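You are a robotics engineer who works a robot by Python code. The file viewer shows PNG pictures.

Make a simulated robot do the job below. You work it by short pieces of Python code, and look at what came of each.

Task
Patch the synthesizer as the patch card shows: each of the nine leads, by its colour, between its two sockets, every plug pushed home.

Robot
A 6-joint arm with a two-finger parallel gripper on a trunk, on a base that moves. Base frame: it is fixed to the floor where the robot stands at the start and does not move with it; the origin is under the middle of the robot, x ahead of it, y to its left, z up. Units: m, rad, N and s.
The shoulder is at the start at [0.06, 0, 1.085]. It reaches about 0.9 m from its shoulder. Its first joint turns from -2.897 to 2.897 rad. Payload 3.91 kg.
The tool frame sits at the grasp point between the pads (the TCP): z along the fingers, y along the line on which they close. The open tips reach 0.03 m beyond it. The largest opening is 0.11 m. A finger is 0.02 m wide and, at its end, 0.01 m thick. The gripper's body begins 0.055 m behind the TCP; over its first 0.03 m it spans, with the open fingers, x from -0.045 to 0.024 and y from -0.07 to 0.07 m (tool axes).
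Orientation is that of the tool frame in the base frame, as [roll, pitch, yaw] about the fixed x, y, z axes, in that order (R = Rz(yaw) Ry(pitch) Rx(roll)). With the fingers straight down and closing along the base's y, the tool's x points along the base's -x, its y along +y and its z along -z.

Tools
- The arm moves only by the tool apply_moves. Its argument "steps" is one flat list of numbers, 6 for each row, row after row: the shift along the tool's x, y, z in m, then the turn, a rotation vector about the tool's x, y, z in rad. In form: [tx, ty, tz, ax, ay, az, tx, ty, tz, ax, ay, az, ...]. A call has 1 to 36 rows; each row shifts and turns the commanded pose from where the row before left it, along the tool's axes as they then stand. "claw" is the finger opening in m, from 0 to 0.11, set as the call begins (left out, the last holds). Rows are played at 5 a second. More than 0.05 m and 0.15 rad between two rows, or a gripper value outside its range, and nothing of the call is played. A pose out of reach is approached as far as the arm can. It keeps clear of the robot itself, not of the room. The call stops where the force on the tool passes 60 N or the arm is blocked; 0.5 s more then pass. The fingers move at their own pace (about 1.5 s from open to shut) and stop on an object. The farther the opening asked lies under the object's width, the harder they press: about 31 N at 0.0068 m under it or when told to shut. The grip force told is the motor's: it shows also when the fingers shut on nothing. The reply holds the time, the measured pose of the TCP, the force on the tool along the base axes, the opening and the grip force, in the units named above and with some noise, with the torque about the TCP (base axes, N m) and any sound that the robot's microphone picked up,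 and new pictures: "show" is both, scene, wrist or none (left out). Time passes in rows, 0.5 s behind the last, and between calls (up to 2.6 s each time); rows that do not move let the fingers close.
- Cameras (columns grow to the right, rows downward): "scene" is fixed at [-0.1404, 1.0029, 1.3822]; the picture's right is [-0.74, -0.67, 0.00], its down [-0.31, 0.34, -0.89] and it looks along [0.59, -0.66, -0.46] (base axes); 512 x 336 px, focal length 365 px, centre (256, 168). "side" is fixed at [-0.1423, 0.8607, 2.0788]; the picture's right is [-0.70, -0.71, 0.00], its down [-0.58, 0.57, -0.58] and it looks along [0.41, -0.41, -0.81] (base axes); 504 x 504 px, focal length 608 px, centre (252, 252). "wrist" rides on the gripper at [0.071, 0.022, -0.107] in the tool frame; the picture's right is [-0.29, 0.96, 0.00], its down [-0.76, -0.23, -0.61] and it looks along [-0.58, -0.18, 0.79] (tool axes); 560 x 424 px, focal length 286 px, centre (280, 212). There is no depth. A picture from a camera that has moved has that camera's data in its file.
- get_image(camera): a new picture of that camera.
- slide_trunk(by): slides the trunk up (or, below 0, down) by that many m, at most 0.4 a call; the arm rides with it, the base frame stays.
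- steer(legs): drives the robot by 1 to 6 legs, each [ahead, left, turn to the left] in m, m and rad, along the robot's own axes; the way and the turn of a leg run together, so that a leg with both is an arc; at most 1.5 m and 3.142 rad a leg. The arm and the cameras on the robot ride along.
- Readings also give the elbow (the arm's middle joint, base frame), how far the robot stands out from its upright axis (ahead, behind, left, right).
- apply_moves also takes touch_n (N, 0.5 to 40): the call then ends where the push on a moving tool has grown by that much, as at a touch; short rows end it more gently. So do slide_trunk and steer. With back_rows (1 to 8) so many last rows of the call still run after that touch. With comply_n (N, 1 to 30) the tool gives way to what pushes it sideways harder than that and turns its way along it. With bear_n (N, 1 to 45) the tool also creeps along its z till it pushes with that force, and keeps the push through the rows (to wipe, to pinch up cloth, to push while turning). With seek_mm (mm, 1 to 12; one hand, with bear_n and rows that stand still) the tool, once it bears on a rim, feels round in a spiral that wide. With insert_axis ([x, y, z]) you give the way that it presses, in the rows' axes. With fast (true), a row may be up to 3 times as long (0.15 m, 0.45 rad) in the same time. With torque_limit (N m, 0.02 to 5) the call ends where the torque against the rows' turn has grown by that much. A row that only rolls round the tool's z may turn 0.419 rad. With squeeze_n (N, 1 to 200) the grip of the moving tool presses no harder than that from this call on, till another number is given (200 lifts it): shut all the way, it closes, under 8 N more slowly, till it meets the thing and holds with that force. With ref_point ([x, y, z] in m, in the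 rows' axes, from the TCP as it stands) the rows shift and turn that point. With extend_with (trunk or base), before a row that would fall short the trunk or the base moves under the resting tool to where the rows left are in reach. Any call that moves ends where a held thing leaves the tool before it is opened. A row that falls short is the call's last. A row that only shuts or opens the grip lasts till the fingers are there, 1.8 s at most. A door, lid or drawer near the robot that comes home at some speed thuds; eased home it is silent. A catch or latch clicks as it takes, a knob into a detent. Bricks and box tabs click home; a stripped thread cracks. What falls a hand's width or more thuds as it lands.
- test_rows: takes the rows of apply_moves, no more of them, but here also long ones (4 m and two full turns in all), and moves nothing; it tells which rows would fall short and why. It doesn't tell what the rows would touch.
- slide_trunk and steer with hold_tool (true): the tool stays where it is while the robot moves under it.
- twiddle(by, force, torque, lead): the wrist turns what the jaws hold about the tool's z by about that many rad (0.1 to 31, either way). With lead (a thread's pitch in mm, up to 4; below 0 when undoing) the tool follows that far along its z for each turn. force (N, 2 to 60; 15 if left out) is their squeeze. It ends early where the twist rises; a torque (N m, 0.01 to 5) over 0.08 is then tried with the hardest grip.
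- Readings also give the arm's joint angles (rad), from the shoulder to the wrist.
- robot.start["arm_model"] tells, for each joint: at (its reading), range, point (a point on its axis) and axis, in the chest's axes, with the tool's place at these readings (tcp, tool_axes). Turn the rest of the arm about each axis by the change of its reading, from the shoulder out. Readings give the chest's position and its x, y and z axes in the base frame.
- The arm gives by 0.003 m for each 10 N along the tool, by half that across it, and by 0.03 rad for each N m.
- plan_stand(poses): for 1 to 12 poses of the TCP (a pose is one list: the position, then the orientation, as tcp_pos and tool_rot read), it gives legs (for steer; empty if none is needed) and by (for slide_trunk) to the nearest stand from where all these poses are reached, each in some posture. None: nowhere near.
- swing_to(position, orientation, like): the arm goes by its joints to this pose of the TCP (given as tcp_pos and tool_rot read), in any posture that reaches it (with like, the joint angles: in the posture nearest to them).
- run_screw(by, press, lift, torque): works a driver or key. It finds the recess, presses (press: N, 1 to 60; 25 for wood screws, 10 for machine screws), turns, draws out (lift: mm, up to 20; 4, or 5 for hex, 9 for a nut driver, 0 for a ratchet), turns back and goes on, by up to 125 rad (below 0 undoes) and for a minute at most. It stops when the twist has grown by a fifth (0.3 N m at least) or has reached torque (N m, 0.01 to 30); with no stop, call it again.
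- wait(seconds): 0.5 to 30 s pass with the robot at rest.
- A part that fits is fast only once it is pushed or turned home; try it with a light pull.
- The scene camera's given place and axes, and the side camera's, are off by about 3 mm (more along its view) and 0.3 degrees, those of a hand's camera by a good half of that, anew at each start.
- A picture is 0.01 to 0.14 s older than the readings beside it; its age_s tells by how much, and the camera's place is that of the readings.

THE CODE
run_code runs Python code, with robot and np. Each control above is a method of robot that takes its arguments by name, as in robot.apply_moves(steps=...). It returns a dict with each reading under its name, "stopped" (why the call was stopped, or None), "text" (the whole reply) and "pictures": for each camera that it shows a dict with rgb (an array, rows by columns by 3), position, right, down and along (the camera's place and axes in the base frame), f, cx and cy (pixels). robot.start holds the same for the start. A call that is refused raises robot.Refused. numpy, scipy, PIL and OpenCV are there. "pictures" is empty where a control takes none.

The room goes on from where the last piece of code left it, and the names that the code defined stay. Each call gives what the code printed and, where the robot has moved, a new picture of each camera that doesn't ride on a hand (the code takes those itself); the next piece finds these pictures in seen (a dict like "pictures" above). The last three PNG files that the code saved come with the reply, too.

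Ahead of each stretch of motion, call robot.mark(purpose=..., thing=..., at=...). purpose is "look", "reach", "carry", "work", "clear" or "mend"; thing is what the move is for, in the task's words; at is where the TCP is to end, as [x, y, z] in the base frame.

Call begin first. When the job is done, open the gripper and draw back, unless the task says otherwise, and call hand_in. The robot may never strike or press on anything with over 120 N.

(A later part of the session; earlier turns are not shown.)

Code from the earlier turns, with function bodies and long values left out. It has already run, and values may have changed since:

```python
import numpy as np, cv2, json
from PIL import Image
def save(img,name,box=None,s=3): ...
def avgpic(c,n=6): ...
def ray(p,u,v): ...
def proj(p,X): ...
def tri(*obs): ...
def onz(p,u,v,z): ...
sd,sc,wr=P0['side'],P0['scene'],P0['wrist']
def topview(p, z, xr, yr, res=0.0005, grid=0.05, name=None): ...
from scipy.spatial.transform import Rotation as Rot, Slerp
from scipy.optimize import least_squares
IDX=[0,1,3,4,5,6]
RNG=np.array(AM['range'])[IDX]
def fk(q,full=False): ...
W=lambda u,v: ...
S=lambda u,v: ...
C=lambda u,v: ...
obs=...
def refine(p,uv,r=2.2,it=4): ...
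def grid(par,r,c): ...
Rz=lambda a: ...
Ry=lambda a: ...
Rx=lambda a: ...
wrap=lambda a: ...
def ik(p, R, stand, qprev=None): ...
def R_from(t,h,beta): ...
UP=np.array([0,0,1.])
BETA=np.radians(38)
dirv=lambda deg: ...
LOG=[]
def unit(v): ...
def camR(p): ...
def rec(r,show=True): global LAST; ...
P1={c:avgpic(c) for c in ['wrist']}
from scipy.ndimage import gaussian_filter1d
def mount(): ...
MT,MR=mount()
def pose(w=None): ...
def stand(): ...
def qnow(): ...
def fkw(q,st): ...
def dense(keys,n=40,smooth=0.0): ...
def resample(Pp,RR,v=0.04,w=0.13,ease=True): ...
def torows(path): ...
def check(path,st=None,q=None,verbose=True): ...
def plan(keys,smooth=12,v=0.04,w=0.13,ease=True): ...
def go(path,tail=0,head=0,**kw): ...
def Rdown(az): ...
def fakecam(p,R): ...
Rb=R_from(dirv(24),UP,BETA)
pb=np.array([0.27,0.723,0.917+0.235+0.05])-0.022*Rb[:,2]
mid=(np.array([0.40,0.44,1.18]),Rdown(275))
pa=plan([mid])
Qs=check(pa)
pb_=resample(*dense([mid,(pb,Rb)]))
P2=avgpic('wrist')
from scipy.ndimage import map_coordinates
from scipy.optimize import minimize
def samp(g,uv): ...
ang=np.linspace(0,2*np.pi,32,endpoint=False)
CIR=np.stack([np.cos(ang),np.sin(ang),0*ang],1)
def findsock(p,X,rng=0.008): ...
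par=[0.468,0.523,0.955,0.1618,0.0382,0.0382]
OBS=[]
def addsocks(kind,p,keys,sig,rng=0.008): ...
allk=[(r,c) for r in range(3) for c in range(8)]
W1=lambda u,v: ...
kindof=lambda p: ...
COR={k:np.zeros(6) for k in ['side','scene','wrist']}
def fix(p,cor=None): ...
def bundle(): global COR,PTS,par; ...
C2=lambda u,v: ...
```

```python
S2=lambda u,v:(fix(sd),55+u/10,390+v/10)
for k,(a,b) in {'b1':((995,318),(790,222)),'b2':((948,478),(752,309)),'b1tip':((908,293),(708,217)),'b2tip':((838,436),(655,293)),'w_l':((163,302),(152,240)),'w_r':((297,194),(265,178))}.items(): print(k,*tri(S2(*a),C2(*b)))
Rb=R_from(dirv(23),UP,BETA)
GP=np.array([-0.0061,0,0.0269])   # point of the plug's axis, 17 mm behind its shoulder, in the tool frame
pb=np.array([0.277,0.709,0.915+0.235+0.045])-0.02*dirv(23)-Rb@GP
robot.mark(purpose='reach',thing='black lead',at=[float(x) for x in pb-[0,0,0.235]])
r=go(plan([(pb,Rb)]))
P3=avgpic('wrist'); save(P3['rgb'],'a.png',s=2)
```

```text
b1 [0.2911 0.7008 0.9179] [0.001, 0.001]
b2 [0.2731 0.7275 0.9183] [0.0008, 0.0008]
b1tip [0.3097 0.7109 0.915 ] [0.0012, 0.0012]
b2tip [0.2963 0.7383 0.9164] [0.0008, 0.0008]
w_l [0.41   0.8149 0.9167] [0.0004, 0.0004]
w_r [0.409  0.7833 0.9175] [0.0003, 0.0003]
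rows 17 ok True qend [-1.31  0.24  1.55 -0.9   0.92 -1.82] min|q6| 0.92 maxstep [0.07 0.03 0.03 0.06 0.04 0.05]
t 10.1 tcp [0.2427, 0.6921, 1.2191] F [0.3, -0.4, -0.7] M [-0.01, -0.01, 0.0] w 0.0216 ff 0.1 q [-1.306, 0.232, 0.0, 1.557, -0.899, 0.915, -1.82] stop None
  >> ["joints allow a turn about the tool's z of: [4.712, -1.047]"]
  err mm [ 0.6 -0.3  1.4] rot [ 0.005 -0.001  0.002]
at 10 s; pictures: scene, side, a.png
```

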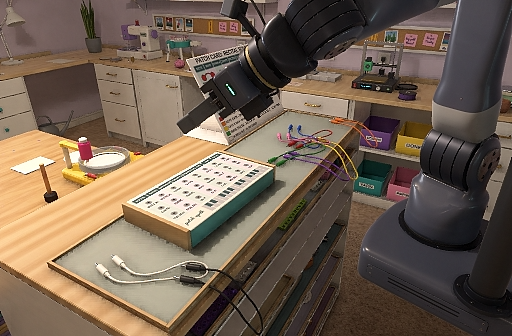

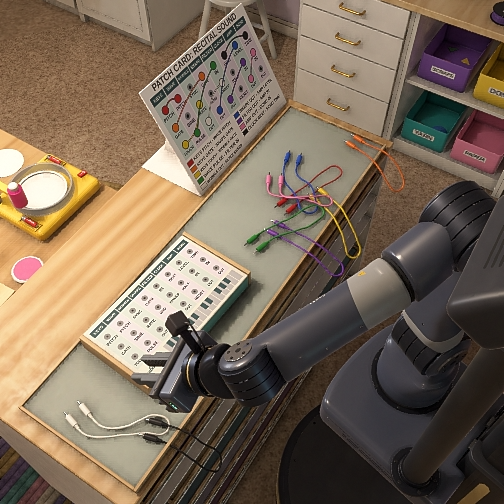

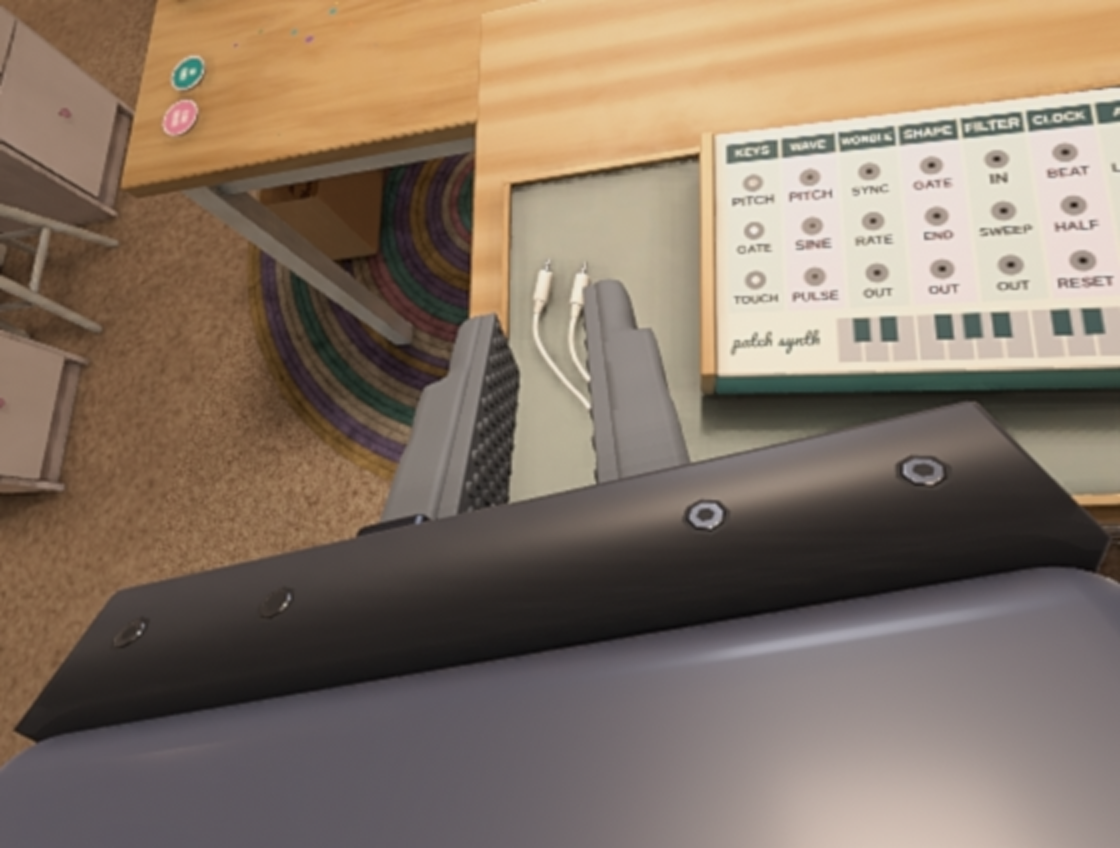

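```python
addsocks('wrist',fix(P3),[(r,c) for r in range(3) for c in range(6)],0.2,0.004)
OBS=[(a,(P3 if p.get('fixed') else p),k,uv,s) for a,p,k,uv,s in OBS]
bundle()
r=rec(robot.slide_trunk(by=-0.235))
print(r['chest position'],pose())
P4=avgpic('wrist'); save(P4['rgb'],'a.png',s=2); save(P4['rgb'],'b.png',(170,70,400,270),6)
```

```text
wrist [((0, 0), [-1.8, 0.6], 44), ((0, 1), [-1.8, 0.7], 48), ((0, 2), [-2.0, 0.7], 48), ((0, 3), [-2.3, 0.7], 51), ((0, 4), [-2.5, 0.7], 51), ((0, 5), [-2.8, 0.7], 55), ((1, 0), [-1.7, 0.5], 48), ((1, 1), [-1.8, 0.6], 49), ((1, 2), [-1.9, 0.5], 50), ((1, 3), [-2.2, 0.7], 52), ((1, 4), [-2.4, 0.6], 52), ((1, 5), [-2.8, 0.6], 56), ((2, 0), [-1.6, 0.5], 49), ((2, 1), [-1.7, 0.5], 51), ((2, 2), [-1.9, 0.4], 51), ((2, 3), [-2.1, 0.4], 54), ((2, 4), [-2.3, 0.4], 53), ((2, 5), [-2.6, 0.4], 57)]
par [0.4686 0.5246 0.9537 0.1628 0.0381 0.0381] sd [0.0006 0.0003 0.0012 0.0009 0.0001]
{'side': array([-0.0011, -0.0018,  0.0007, -0.0035, -0.0005,  0.0011]), 'scene': array([-0.0012, -0.0016, -0.0053,  0.0016, -0.0036, -0.003 ]), 'wrist': array([ 0.0019,  0.0002,  0.0022, -0.    ,  0.001 ,  0.0025])}
wrist sd [0.0006 0.0005 0.0005 0.0012 0.0009 0.0007]
wrist 17 mean [-0.03  0.04] rms [0.64 0.38]
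wrist 8 mean [-0.16 -0.35] rms [0.18 0.24]
side 24 mean [-0.1 -0.1] rms [0.55 0.56]
scene 24 mean [-0.06 -0.03] rms [0.44 0.41]
wrist 18 mean [0.03 0.  ] rms [0.31 0.21]
t 13.6 tcp [0.2432, 0.6907, 0.9836] F [-0.6, 0.0, 0.0] M [0.02, -0.01, 0.01] w 0.0216 ff 0.0 q [-1.307, 0.229, 0.0, 1.557, -0.897, 0.918, -1.822] stop None
[-0.0623, 0.2653, 0.8501] (array([0.2424, 0.6927, 0.9836]), array([[ 0.5653,  0.3912,  0.7262],
       [ 0.2378, -0.9203,  0.3107],
       [ 0.7899, -0.0029, -0.6133]]))
at 14 s; pictures: scene, side, a.png, b.png
```

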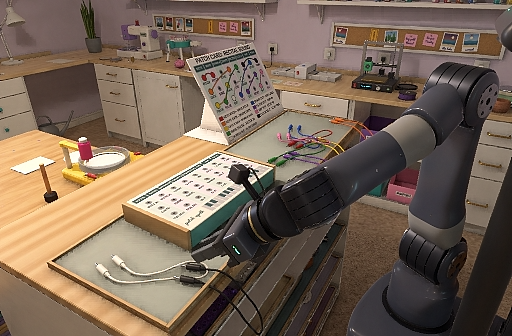

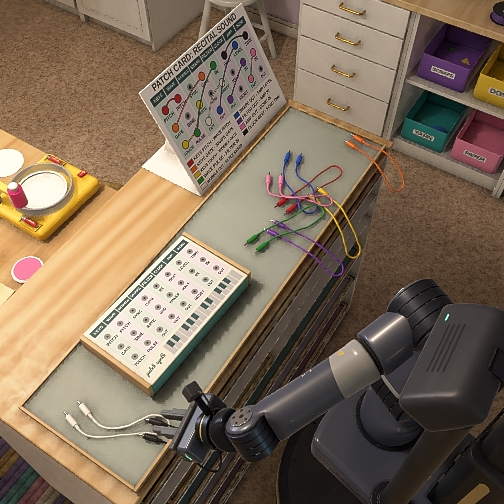

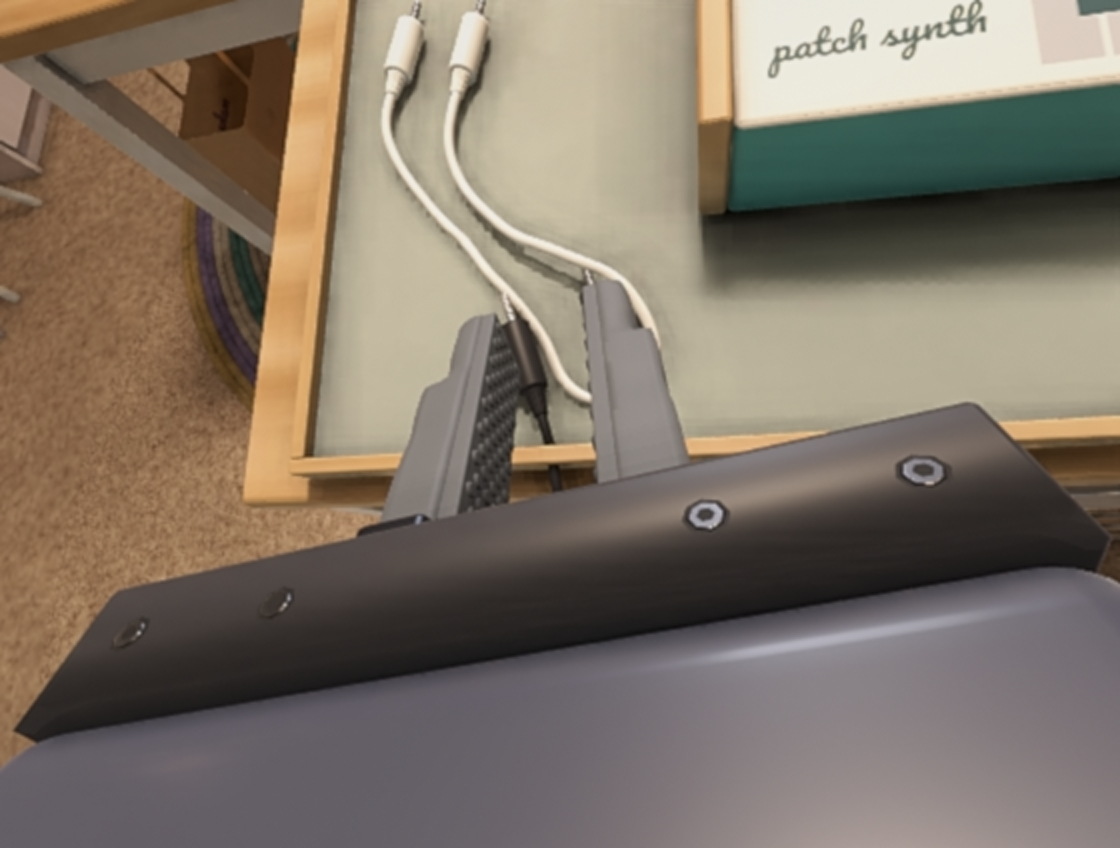

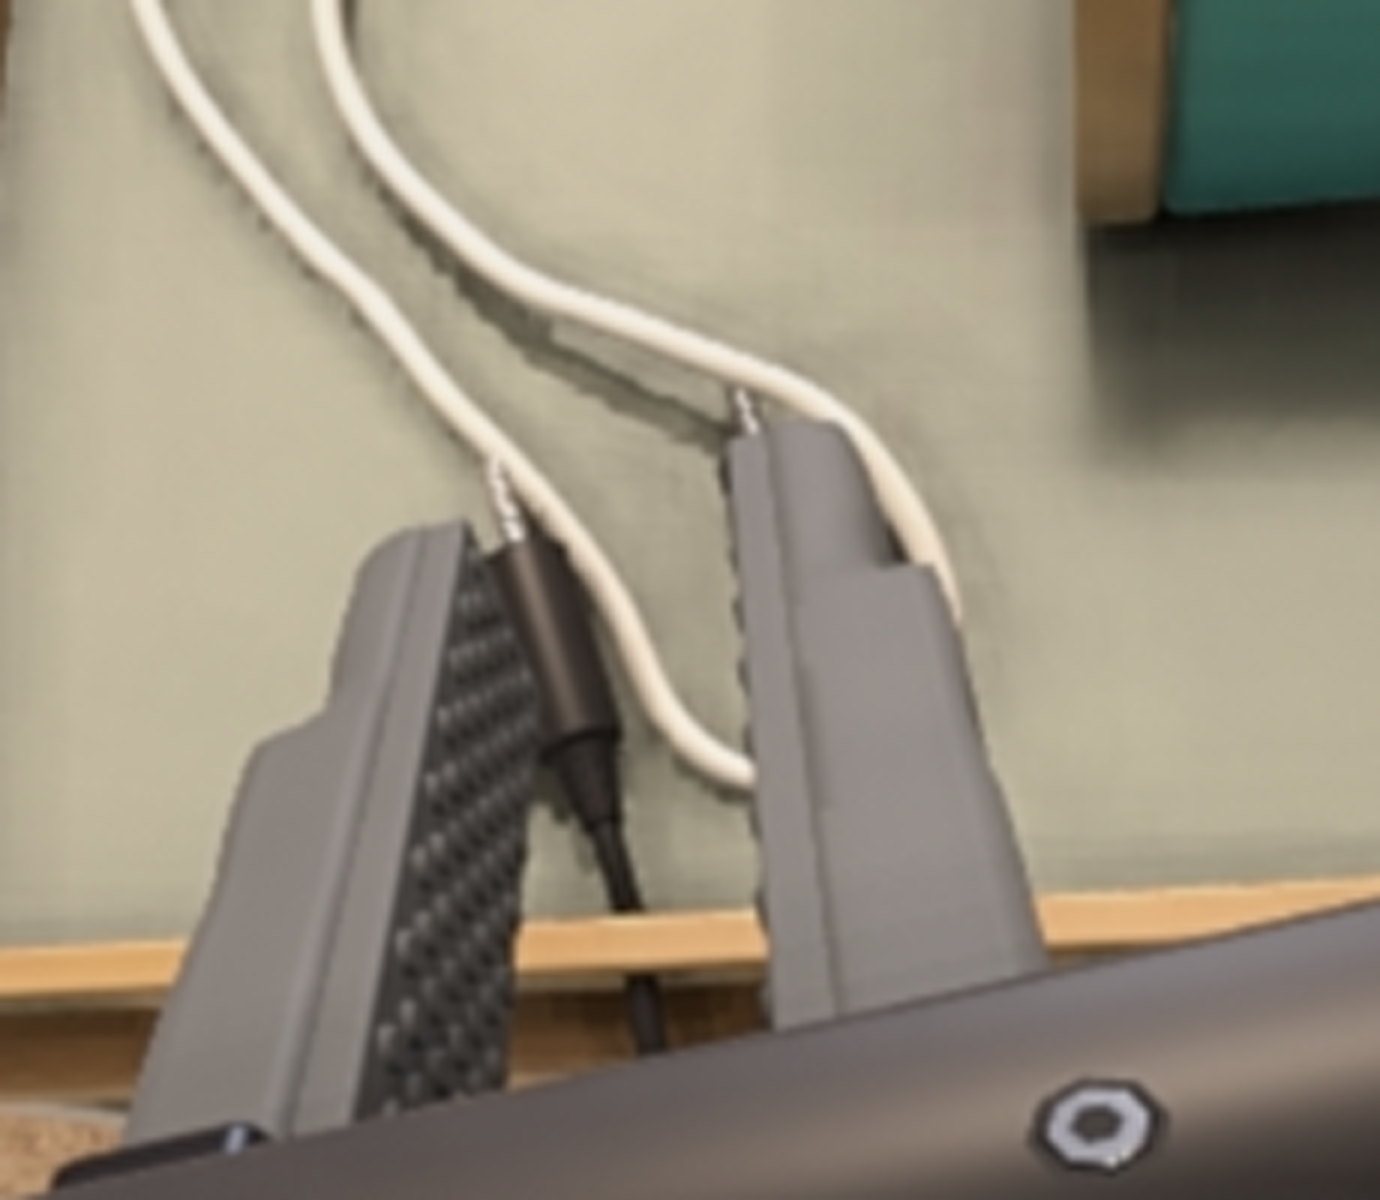

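```python
def overlay(p,box,s,lines=(),pts=(),name='a.png',tick=True,gain=1.0):
    x0,y0,x1,y1=box; im=cv2.resize(np.clip(255*(p['rgb'][y0:y1,x0:x1]/255.)**(1/gain),0,255).astype(np.uint8),None,fx=s,fy=s,interpolation=cv2.INTER_CUBIC)
    f=fix(p); T=lambda X:np.round((proj(f,np.array(X))-[x0,y0])*s).astype(np.int32)
    for Ln,col in lines: cv2.polylines(im,[T(Ln)],False,col,1,cv2.LINE_AA)
    for X,col in pts: cv2.drawMarker(im,tuple(int(a) for a in T(X)),col,cv2.MARKER_CROSS,9,1)
    if name: Image.fromarray(im).save(name)
    return im
def fingerlines(p,R,w):
    out=[]
    for sg in(-1,1):
        out.append(([p+R@np.array([x,sg*w/2,z]) for x,z in[(.01,-.03),(.01,.03),(-.01,.03),(-.01,-.03)]],(255,0,0)))
        out.append(([p+R@np.array([.01,sg*(w/2+t),.03]) for t in(0,.01)],(255,0,0)))
    return out
overlay(P4,(170,70,400,270),6,fingerlines(*pose(),0.0216),name='a.png')
W4=lambda u,v:(fix(P4),170+u/6,70+v/6)
for k,uv in dict(tip=(492,458),front=(520,548),back=(580,752),neck=(604,825),b1tip=(738,388)).items(): print(k,onz(*W4(*uv),0.9155))
print(tri(W4(550,648),S2(948,478),C2(752,309)),tri(W4(492,458),S2(838,436),C2(655,293)),tri(W4(738,388),S2(908,293),C2(708,217)))
a=topview(fix(P4),0.913,(0.23,0.34),(0.66,0.77),res=0.00016,grid=0.01);b=topview(fix(sd),0.914,(0.23,0.34),(0.66,0.77),res=0.00016,grid=0.01)
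Image.fromarray(np.hstack([a,b])).save('b.png')
```

```text
tip [0.2959 0.7406 0.9155]
front [0.2845 0.7341 0.9155]
back [0.2601 0.7206 0.9155]
neck [0.2518 0.7157 0.9155]
b1tip [0.3082 0.711  0.9155]
(array([0.273 , 0.7282, 0.915 ]), [0.0009, 0.0013, 0.0007]) (array([0.2954, 0.7402, 0.9156]), [0.0005, 0.0011, 0.0007]) (array([0.3095, 0.7121, 0.9128]), [0.0003, 0.0012, 0.0014])
at 14 s; pictures: a.png, b.png
```

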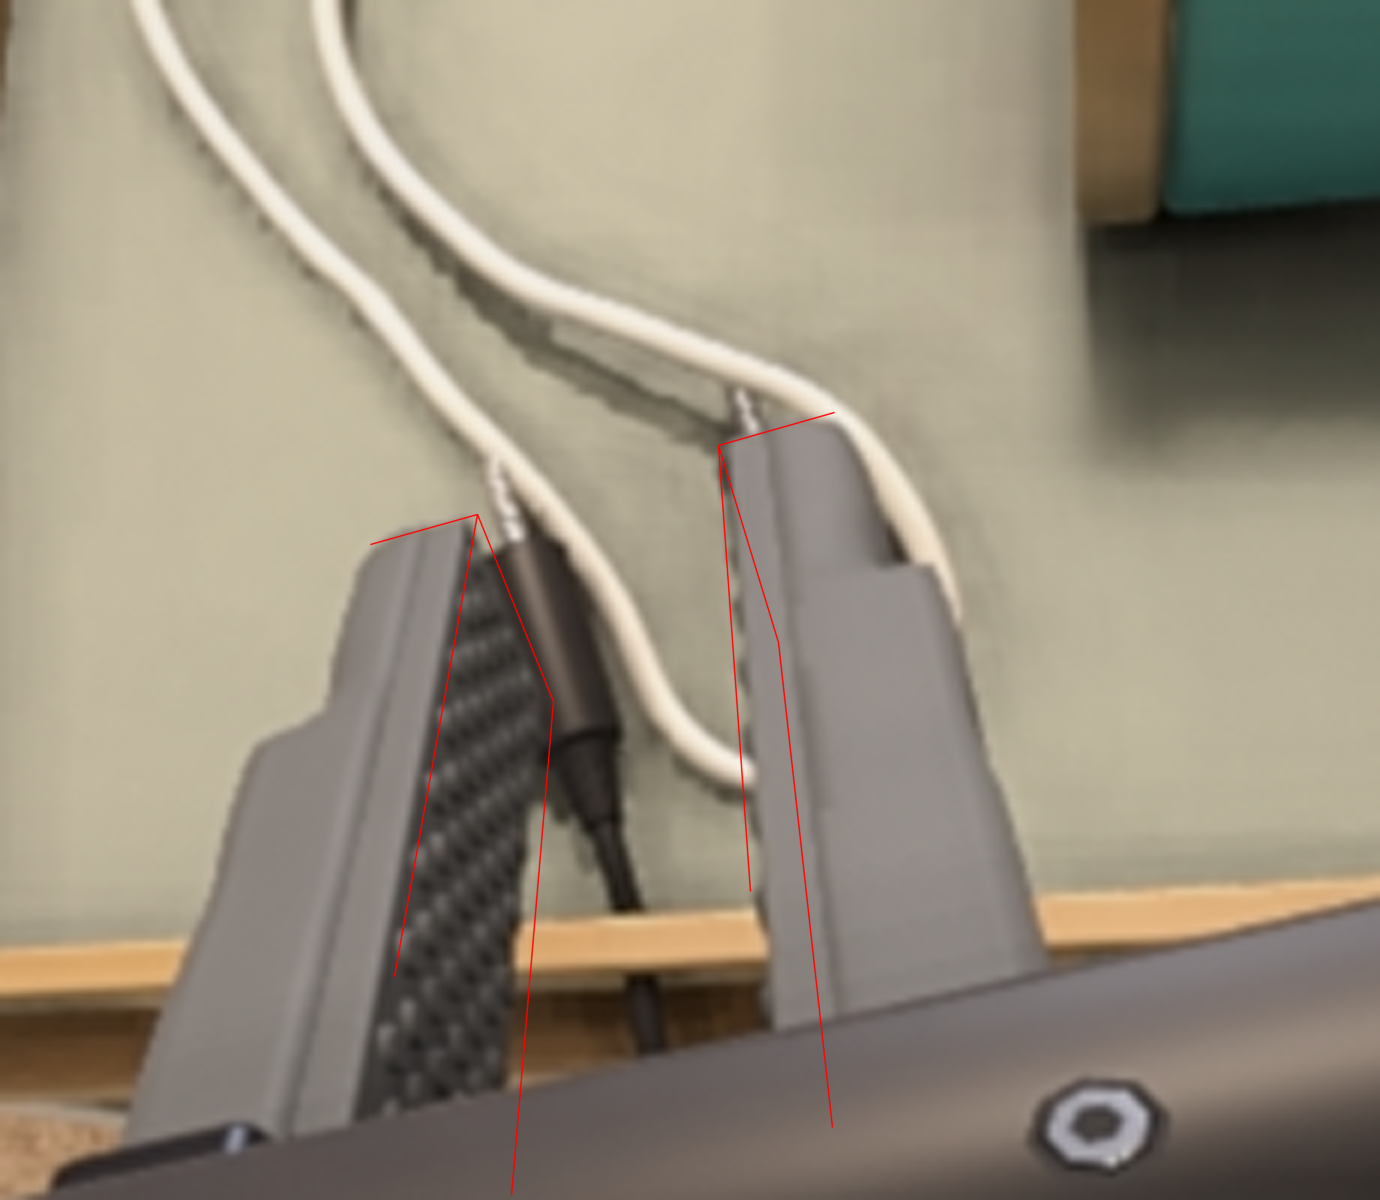

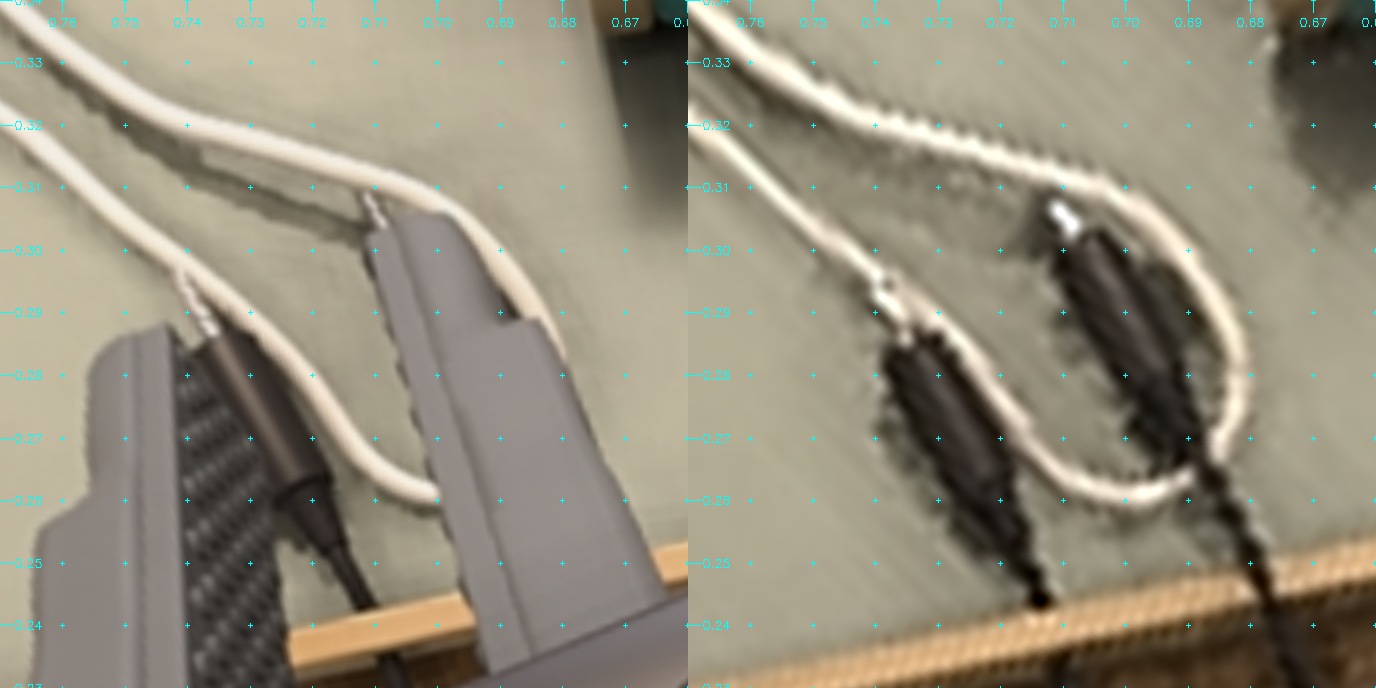

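```python
PR,PL,PIN=0.0055,0.028,0.013
def pluglines(S_,t,p,col=(0,255,0)):
    # S_: centre of the shoulder (front face of the body); t: way the pin points
    t=unit(t); a=unit(np.cross(t,fix(p)['position']-S_)); b=np.cross(t,a); th=np.linspace(0,2*np.pi,25)
    c=np.outer(np.cos(th),a)+np.outer(np.sin(th),b)
    return [(S_+c*PR,col),(S_-t*PL+c*PR,col),([S_+a*PR,S_+a*PR-t*PL],col),([S_-a*PR,S_-a*PR-t*PL],col),([S_,S_+t*PIN],col),([S_-t*PL,S_-t*(PL+.01)],col)]
def boxat(p,X,h):
    u,v=proj(fix(p),X); H,Wd=p['rgb'].shape[:2]; x0=int(np.clip(u-h,0,Wd-2*h)); y0=int(np.clip(v-h,0,H-2*h)); return (x0,y0,x0+2*h,y0+2*h)
def views(X,pics,plugs=(),extra=(),size=0.045,px=600,name='a.png',gain=1.0):
    ims=[];info=[]
    for p in pics:
        d=np.linalg.norm(fix(p)['position']-X); h=int(min(size*p['f']/d,160)); s=px/(2*h); box=boxat(p,X,h)
        Ls=list(extra)
        for S_,t in plugs: Ls+=pluglines(S_,t,p)
        im=overlay(p,box,s,Ls,name=None,gain=gain); ims.append(cv2.resize(im,(px,px))); info.append((fix(p),box[0],box[1],s))
    Image.fromarray(np.hstack(ims)).save(name)
    def click(u,v):
        i=int(u//px); f,x0,y0,s=info[i]; return (f,x0+(u-i*px)/s,y0+v/s)
    return click
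def grasp_pose(S_,t,h=UP,delta=0.005,back=0.017,beta=None):
    beta=BETA if beta is None else beta
    R=R_from(t,h,beta); gp=np.array([-0.01,0,0.03])+delta*np.array([np.cos(beta),0,-np.sin(beta)])
    return S_-unit(t)*back-R@gp,R
t1=unit(dirv(30)+[0,0,-0.04]); S1=np.array([0.3095,0.7118,0.9138])-t1*PIN
hh=unit(UP+0.15*dirv(120))
pg,Rg=grasp_pose(S1,t1,hh,delta=0.004)
print(pg,Rg[:,1])
pp=pg+np.array([0,0,0.018])-0.006*dirv(30)
robot.mark(purpose='reach',thing='black lead, first plug',at=[float(x) for x in pg])
r=go(plan([(pp,Rg)],v=0.025),claw=0.018)
P5=avgpic('wrist')
ck=views(S1-t1*.014,[P5,sd,sc],[(S1,t1)],size=0.035,px=520,gain=1.4)
```

```text
[0.2675 0.6914 0.9378] [ 0.4996 -0.8535  0.1483]
rows 3 ok True qend [-1.25  0.26  1.59 -0.88  0.84 -2.03] min|q6| 0.84 maxstep [0.03 0.02 0.02 0.01 0.04 0.11]
t 14.6 tcp [0.2638, 0.6873, 0.9552] F [0.2, 0.6, 1.4] M [-0.01, 0.02, -0.01] w 0.0176 ff 0.1 q [-1.241, 0.264, 0.0, 1.59, -0.883, 0.84, -2.03] stop None
  >> ["joints allow a turn about the tool's z of: [5.061, -0.873]"]
  err mm [ 1.7 -1.  -1.7] rot [ 0.    -0.002 -0.003]
at 15 s; pictures: scene, side, a.png
```

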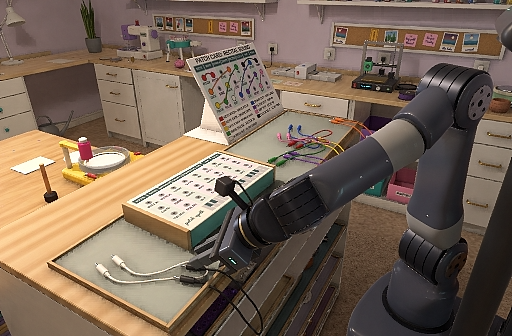

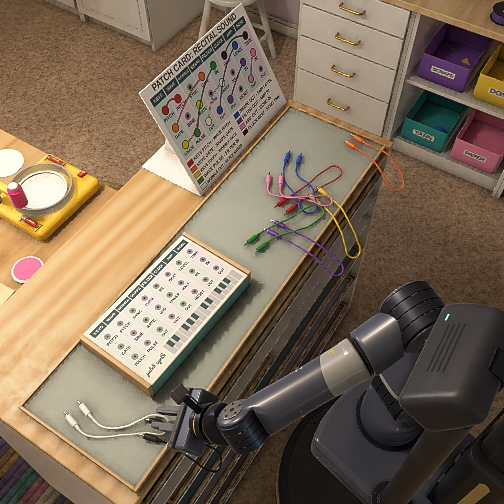

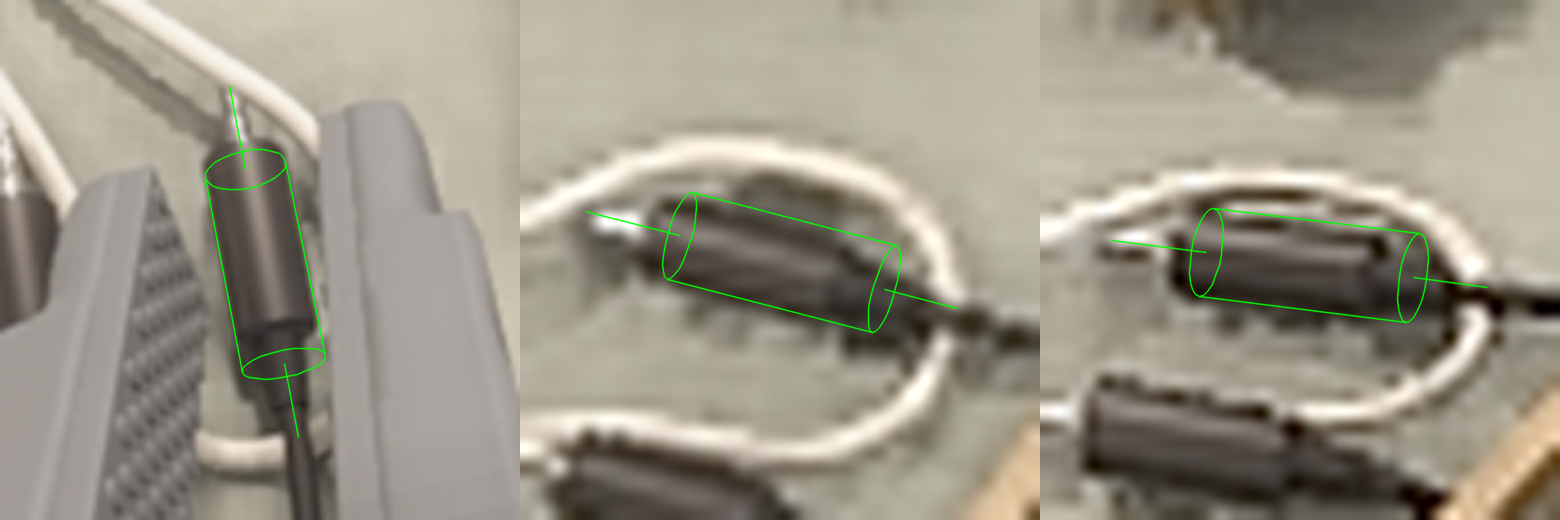

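```python
for k,o in dict(tip=[(229,88),(592,217),(1108,241)],sh=[(243,160),(660,229),(1185,248)],rear=[(277,335),(852,279),(1385,270)],x=[(302,450),(950,313),(1478,292)]).items():
    print(k,*tri(*[ck(*a) for a in o]), tri(ck(*o[0]),ck(*o[2]))[0])
print(pose(),mount()[0],MT)
```

```text
tip [0.309  0.7118 0.9137] [0.0003, 0.0007, 0.0007] [0.3097 0.7119 0.9134]
sh [0.3004 0.7065 0.9141] [0.0008, 0.0003, 0.0005] [0.3001 0.7065 0.9142]
rear [0.2773 0.6933 0.916 ] [0.0001, 0.0003, 0.0002] [0.2772 0.6932 0.9161]
x [0.2654 0.6867 0.9148] [0.0017, 0.0008, 0.001] [0.2652 0.6863 0.9148]
(array([0.264 , 0.6874, 0.9541]), array([[ 0.5006,  0.4968,  0.7089],
       [ 0.423 , -0.8549,  0.3004],
       [ 0.7553,  0.1495, -0.6381]])) [ 0.0711  0.0211 -0.1065] [ 0.0714  0.022  -0.107 ]
at 15 s; pictures: none, as the robot has not moved
```

```python
PL,PIN=0.027,0.012
def refresh():
    w=robot.get_image(camera='wrist')['pictures']['wrist']; old=pose()[0]; LOG[-1]['w2']=w; return w
def pose(w=None):
    w=w or robot.get_image(camera='wrist')['pictures']['wrist']; R=camR(w)@MR.T; return w['position']-R@MT,R
print(pose()[0])
S1=np.array([0.3004,0.7065,0.9142]); t1=unit(S1-np.array([0.2773,0.6933,0.9160]))
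pg,Rg=grasp_pose(S1,t1,unit(UP+0.11*dirv(120)),delta=0.0042,back=0.0165)
path=plan([(pg,Rg)],v=0.003,ease=True)
r=go(path,touch_n=4)
P6=avgpic('wrist'); ck=views(S1-t1*.014,[P6,avgpic('side',2),avgpic('scene',2)],[(S1,t1)],size=0.035,px=520,gain=1.4)
```

```text
[0.264  0.6874 0.9541]
rows 8 ok True qend [-1.21  0.29  1.59 -0.85  0.79 -2.02] min|q6| 0.79 maxstep [0.   0.   0.   0.01 0.01 0.01]
t 16.5 tcp [0.2697, 0.6924, 0.9413] F [0.2, -0.5, -0.1] M [-0.02, -0.01, -0.02] w 0.0176 ff 0.1 q [-1.216, 0.291, 0.0, 1.587, -0.843, 0.791, -2.032] stop None
  >> ["joints allow a turn about the tool's z of: [5.061, -0.873]"]
  err mm [-1.1  0.8  1.4] rot [-0.    -0.002  0.001]
at 17 s; pictures: scene, side, a.png
```

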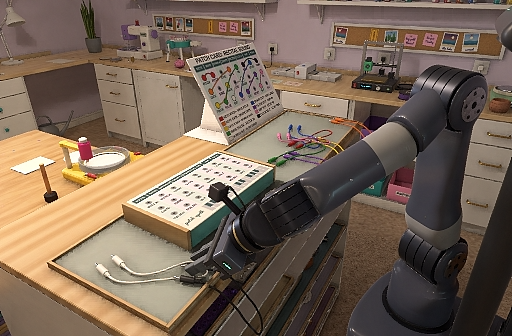

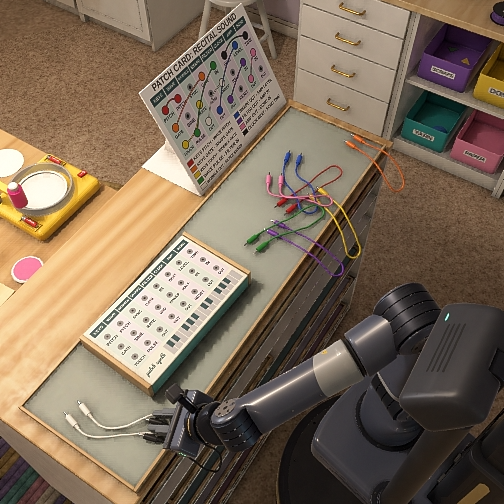

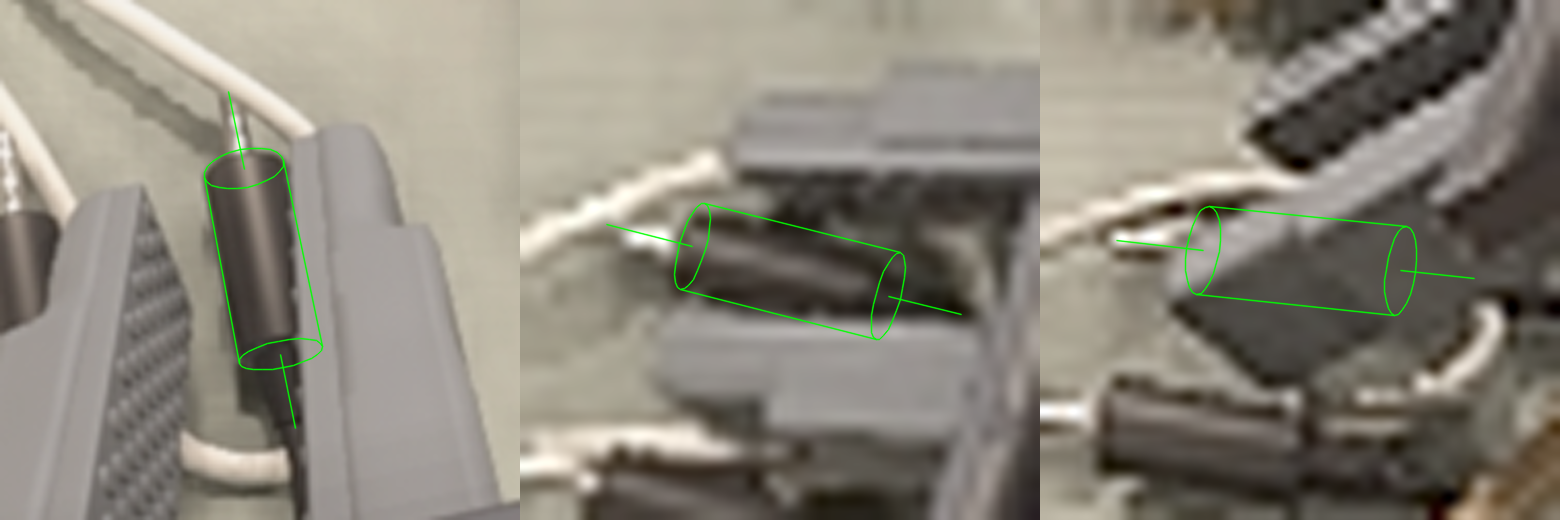

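```python
CMD=pose()
def plan(keys,smooth=12,v=0.04,w=0.13,ease=True):
    return resample(*dense([CMD]+[(np.array(p,float),R) for p,R in keys],smooth=smooth),v=v,w=w,ease=ease)
def go(path,tail=0,head=0,**kw):
    global CMD
    assert check(path) is not None
    rows=torows(path)
    rows=np.concatenate([np.zeros((head,6)),rows,np.zeros((tail,6))])
    for i in range(0,len(rows),36):
        r=rec(robot.apply_moves(steps=[float(x) for x in rows[i:i+36].ravel()],**kw))
        if r['stopped']: break
    p,R=pose(); print('  err mm',np.round((p-path[-1][0])*1000,1),'rot',np.round(Rot.from_matrix(R@path[-1][1].T).as_rotvec(),3))
    CMD=(p,R) if r['stopped'] else path[-1]
    return r
def grip(w,n=1,**kw):
    return rec(robot.apply_moves(steps=[0.]*6*n,claw=w,**kw))
r=go(plan([(pg-[0,0,0.0006],Rg)],v=0.0012,ease=False),touch_n=4)
r=grip(0.0,n=2)
P7=avgpic('wrist'); ck=views(S1-t1*.014,[P7,avgpic('side',2),avgpic('scene',2)],[(S1,t1)],size=0.035,px=520,gain=1.4)
```

```text
rows 3 ok True qend [-1.21  0.3   1.59 -0.85  0.78 -2.02] min|q6| 0.78 maxstep [0.   0.   0.   0.01 0.   0.01]
t 17.5 tcp [0.2706, 0.6914, 0.9378] F [-0.7, 1.3, 2.9] M [0.01, -0.02, 0.05] w 0.0174 ff 0.2 q [-1.21, 0.295, 0.0, 1.593, -0.848, 0.778, -2.026] stop None
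  >> ["joints allow a turn about the tool's z of: [4.887, -0.873]"]
  err mm [-0.2 -0.3 -1.5] rot [ 0.002 -0.     0.002]
t 18.4 tcp [0.2732, 0.6903, 0.9375] F [-0.4, -1.2, 3.1] M [-0.06, -0.05, -0.03] w 0.0108 ff 31.0 q [-1.21, 0.295, 0.0, 1.59, -0.848, 0.785, -2.019] stop None
  >> ['mean force: [0.34, -0.81, 2.5]', "joints allow a turn about the tool's z of: [4.887, -0.873]"]
at 18 s; pictures: scene, side, a.png
```

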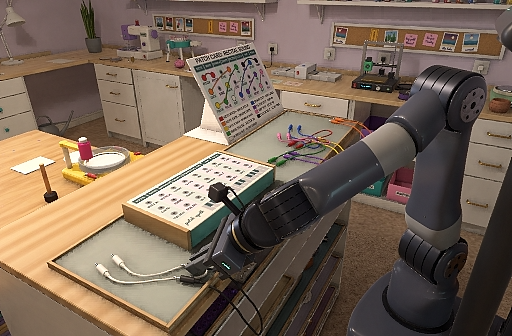

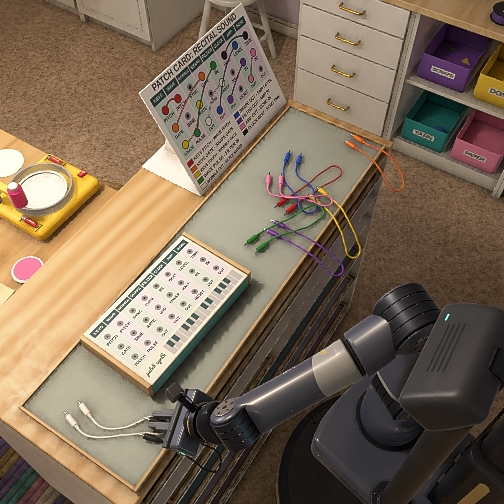

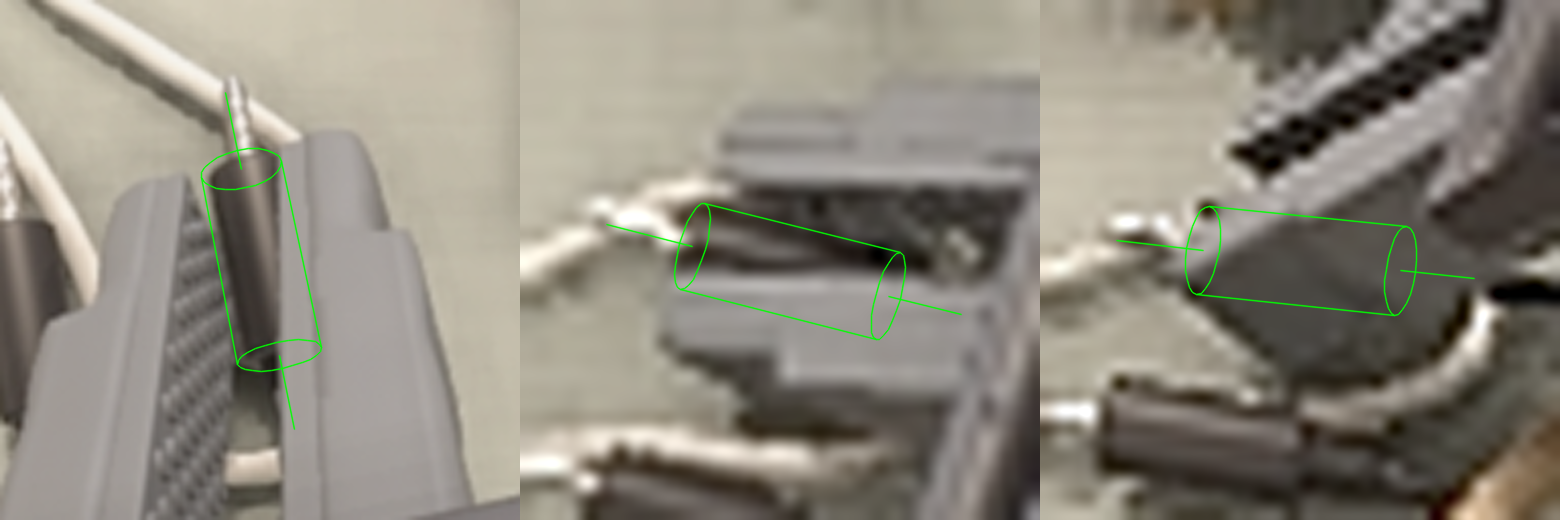

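```python
def totool(p):
    # the picture's camera expressed in the tool frame at the time of the picture
    f=fix(p); pp,R=p['tool']
    return dict(f,position=R.T@(f['position']-pp),right=R.T@f['right'],down=R.T@f['down'],along=R.T@f['along'])
def snap(n=3):
    tp=pose(); out=[]
    for c in ['wrist','side','scene']:
        p=avgpic(c,n); p['tool']=tp; out.append(p)
    return out
p_,R_=pose()
X,e=tri(ck(233,75),ck(597,207),ck(1113,219)); print(X,e,R_.T@(X-p_), 'nominal', Rg.T@(S1+t1*PIN-pg))
def jkeys(A,B,n=6,qa=None):
    st=stand(); qa=ik(*A,st,qnow() if qa is None else qa); s=ik(*B,st); qb=min(s,key=lambda q:abs(q[3]-qa[3])+3*abs(np.sign(q[4])-np.sign(qa[4])))
    return [fkw(qa+(qb-qa)*f,st)[1] for f in np.linspace(0,1,n+1)]
SOCK=lambda r,c:grid(par,r,c)
FRONT=180+np.degrees(par[3])
Ri=R_from(-UP,dirv(FRONT),BETA)
A=(pg+[0,0,0.05],Rg); B=(SOCK(0,5)+[0,0,0.12]-Ri@np.array([0.012,0,0.05]),Ri)
Rs=jkeys(A,B)
keys=[A,(np.array([0.29,0.675,1.05]),Rs[1]),(np.array([0.325,0.635,1.09]),Rs[2]),(np.array([0.36,0.59,1.11]),Rs[3])]
robot.mark(purpose='carry',thing='black lead, first plug to CLOCK BEAT',at=[float(x) for x in B[0]-[0,0,0.132]])
r=go(plan(keys,v=0.03))
V=snap(); save(V[1]['rgb'],'b.png',(40,240,300,504),4); save(V[2]['rgb'],'c.png',(60,90,330,336),4);save(V[0]['rgb'],'a.png',s=2)
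```

```text
[0.3125 0.7117 0.9154] [0.0001, 0.0004, 0.0003] [0.0137 0.0006 0.0481] nominal [0.0109 0.     0.0499]
rows 17 ok True qend [-0.91  0.2   1.14 -0.48  1.25 -0.94] min|q6| 0.79 maxstep [0.03 0.02 0.06 0.05 0.06 0.09]
t 22.2 tcp [0.3612, 0.5864, 1.1086] F [-0.4, -0.3, -0.9] M [0.02, 0.01, 0.0] w 0.0108 ff 31.0 q [-0.906, 0.192, 0.0, 1.143, -0.475, 1.248, -0.939] stop None
  >> ["joints allow a turn about the tool's z of: [3.84, -1.92]"]
  err mm [ 0.8 -1.6 -1.2] rot [ 0.002  0.004 -0.005]
at 23 s; pictures: scene, side, b.png, c.png, a.png
```

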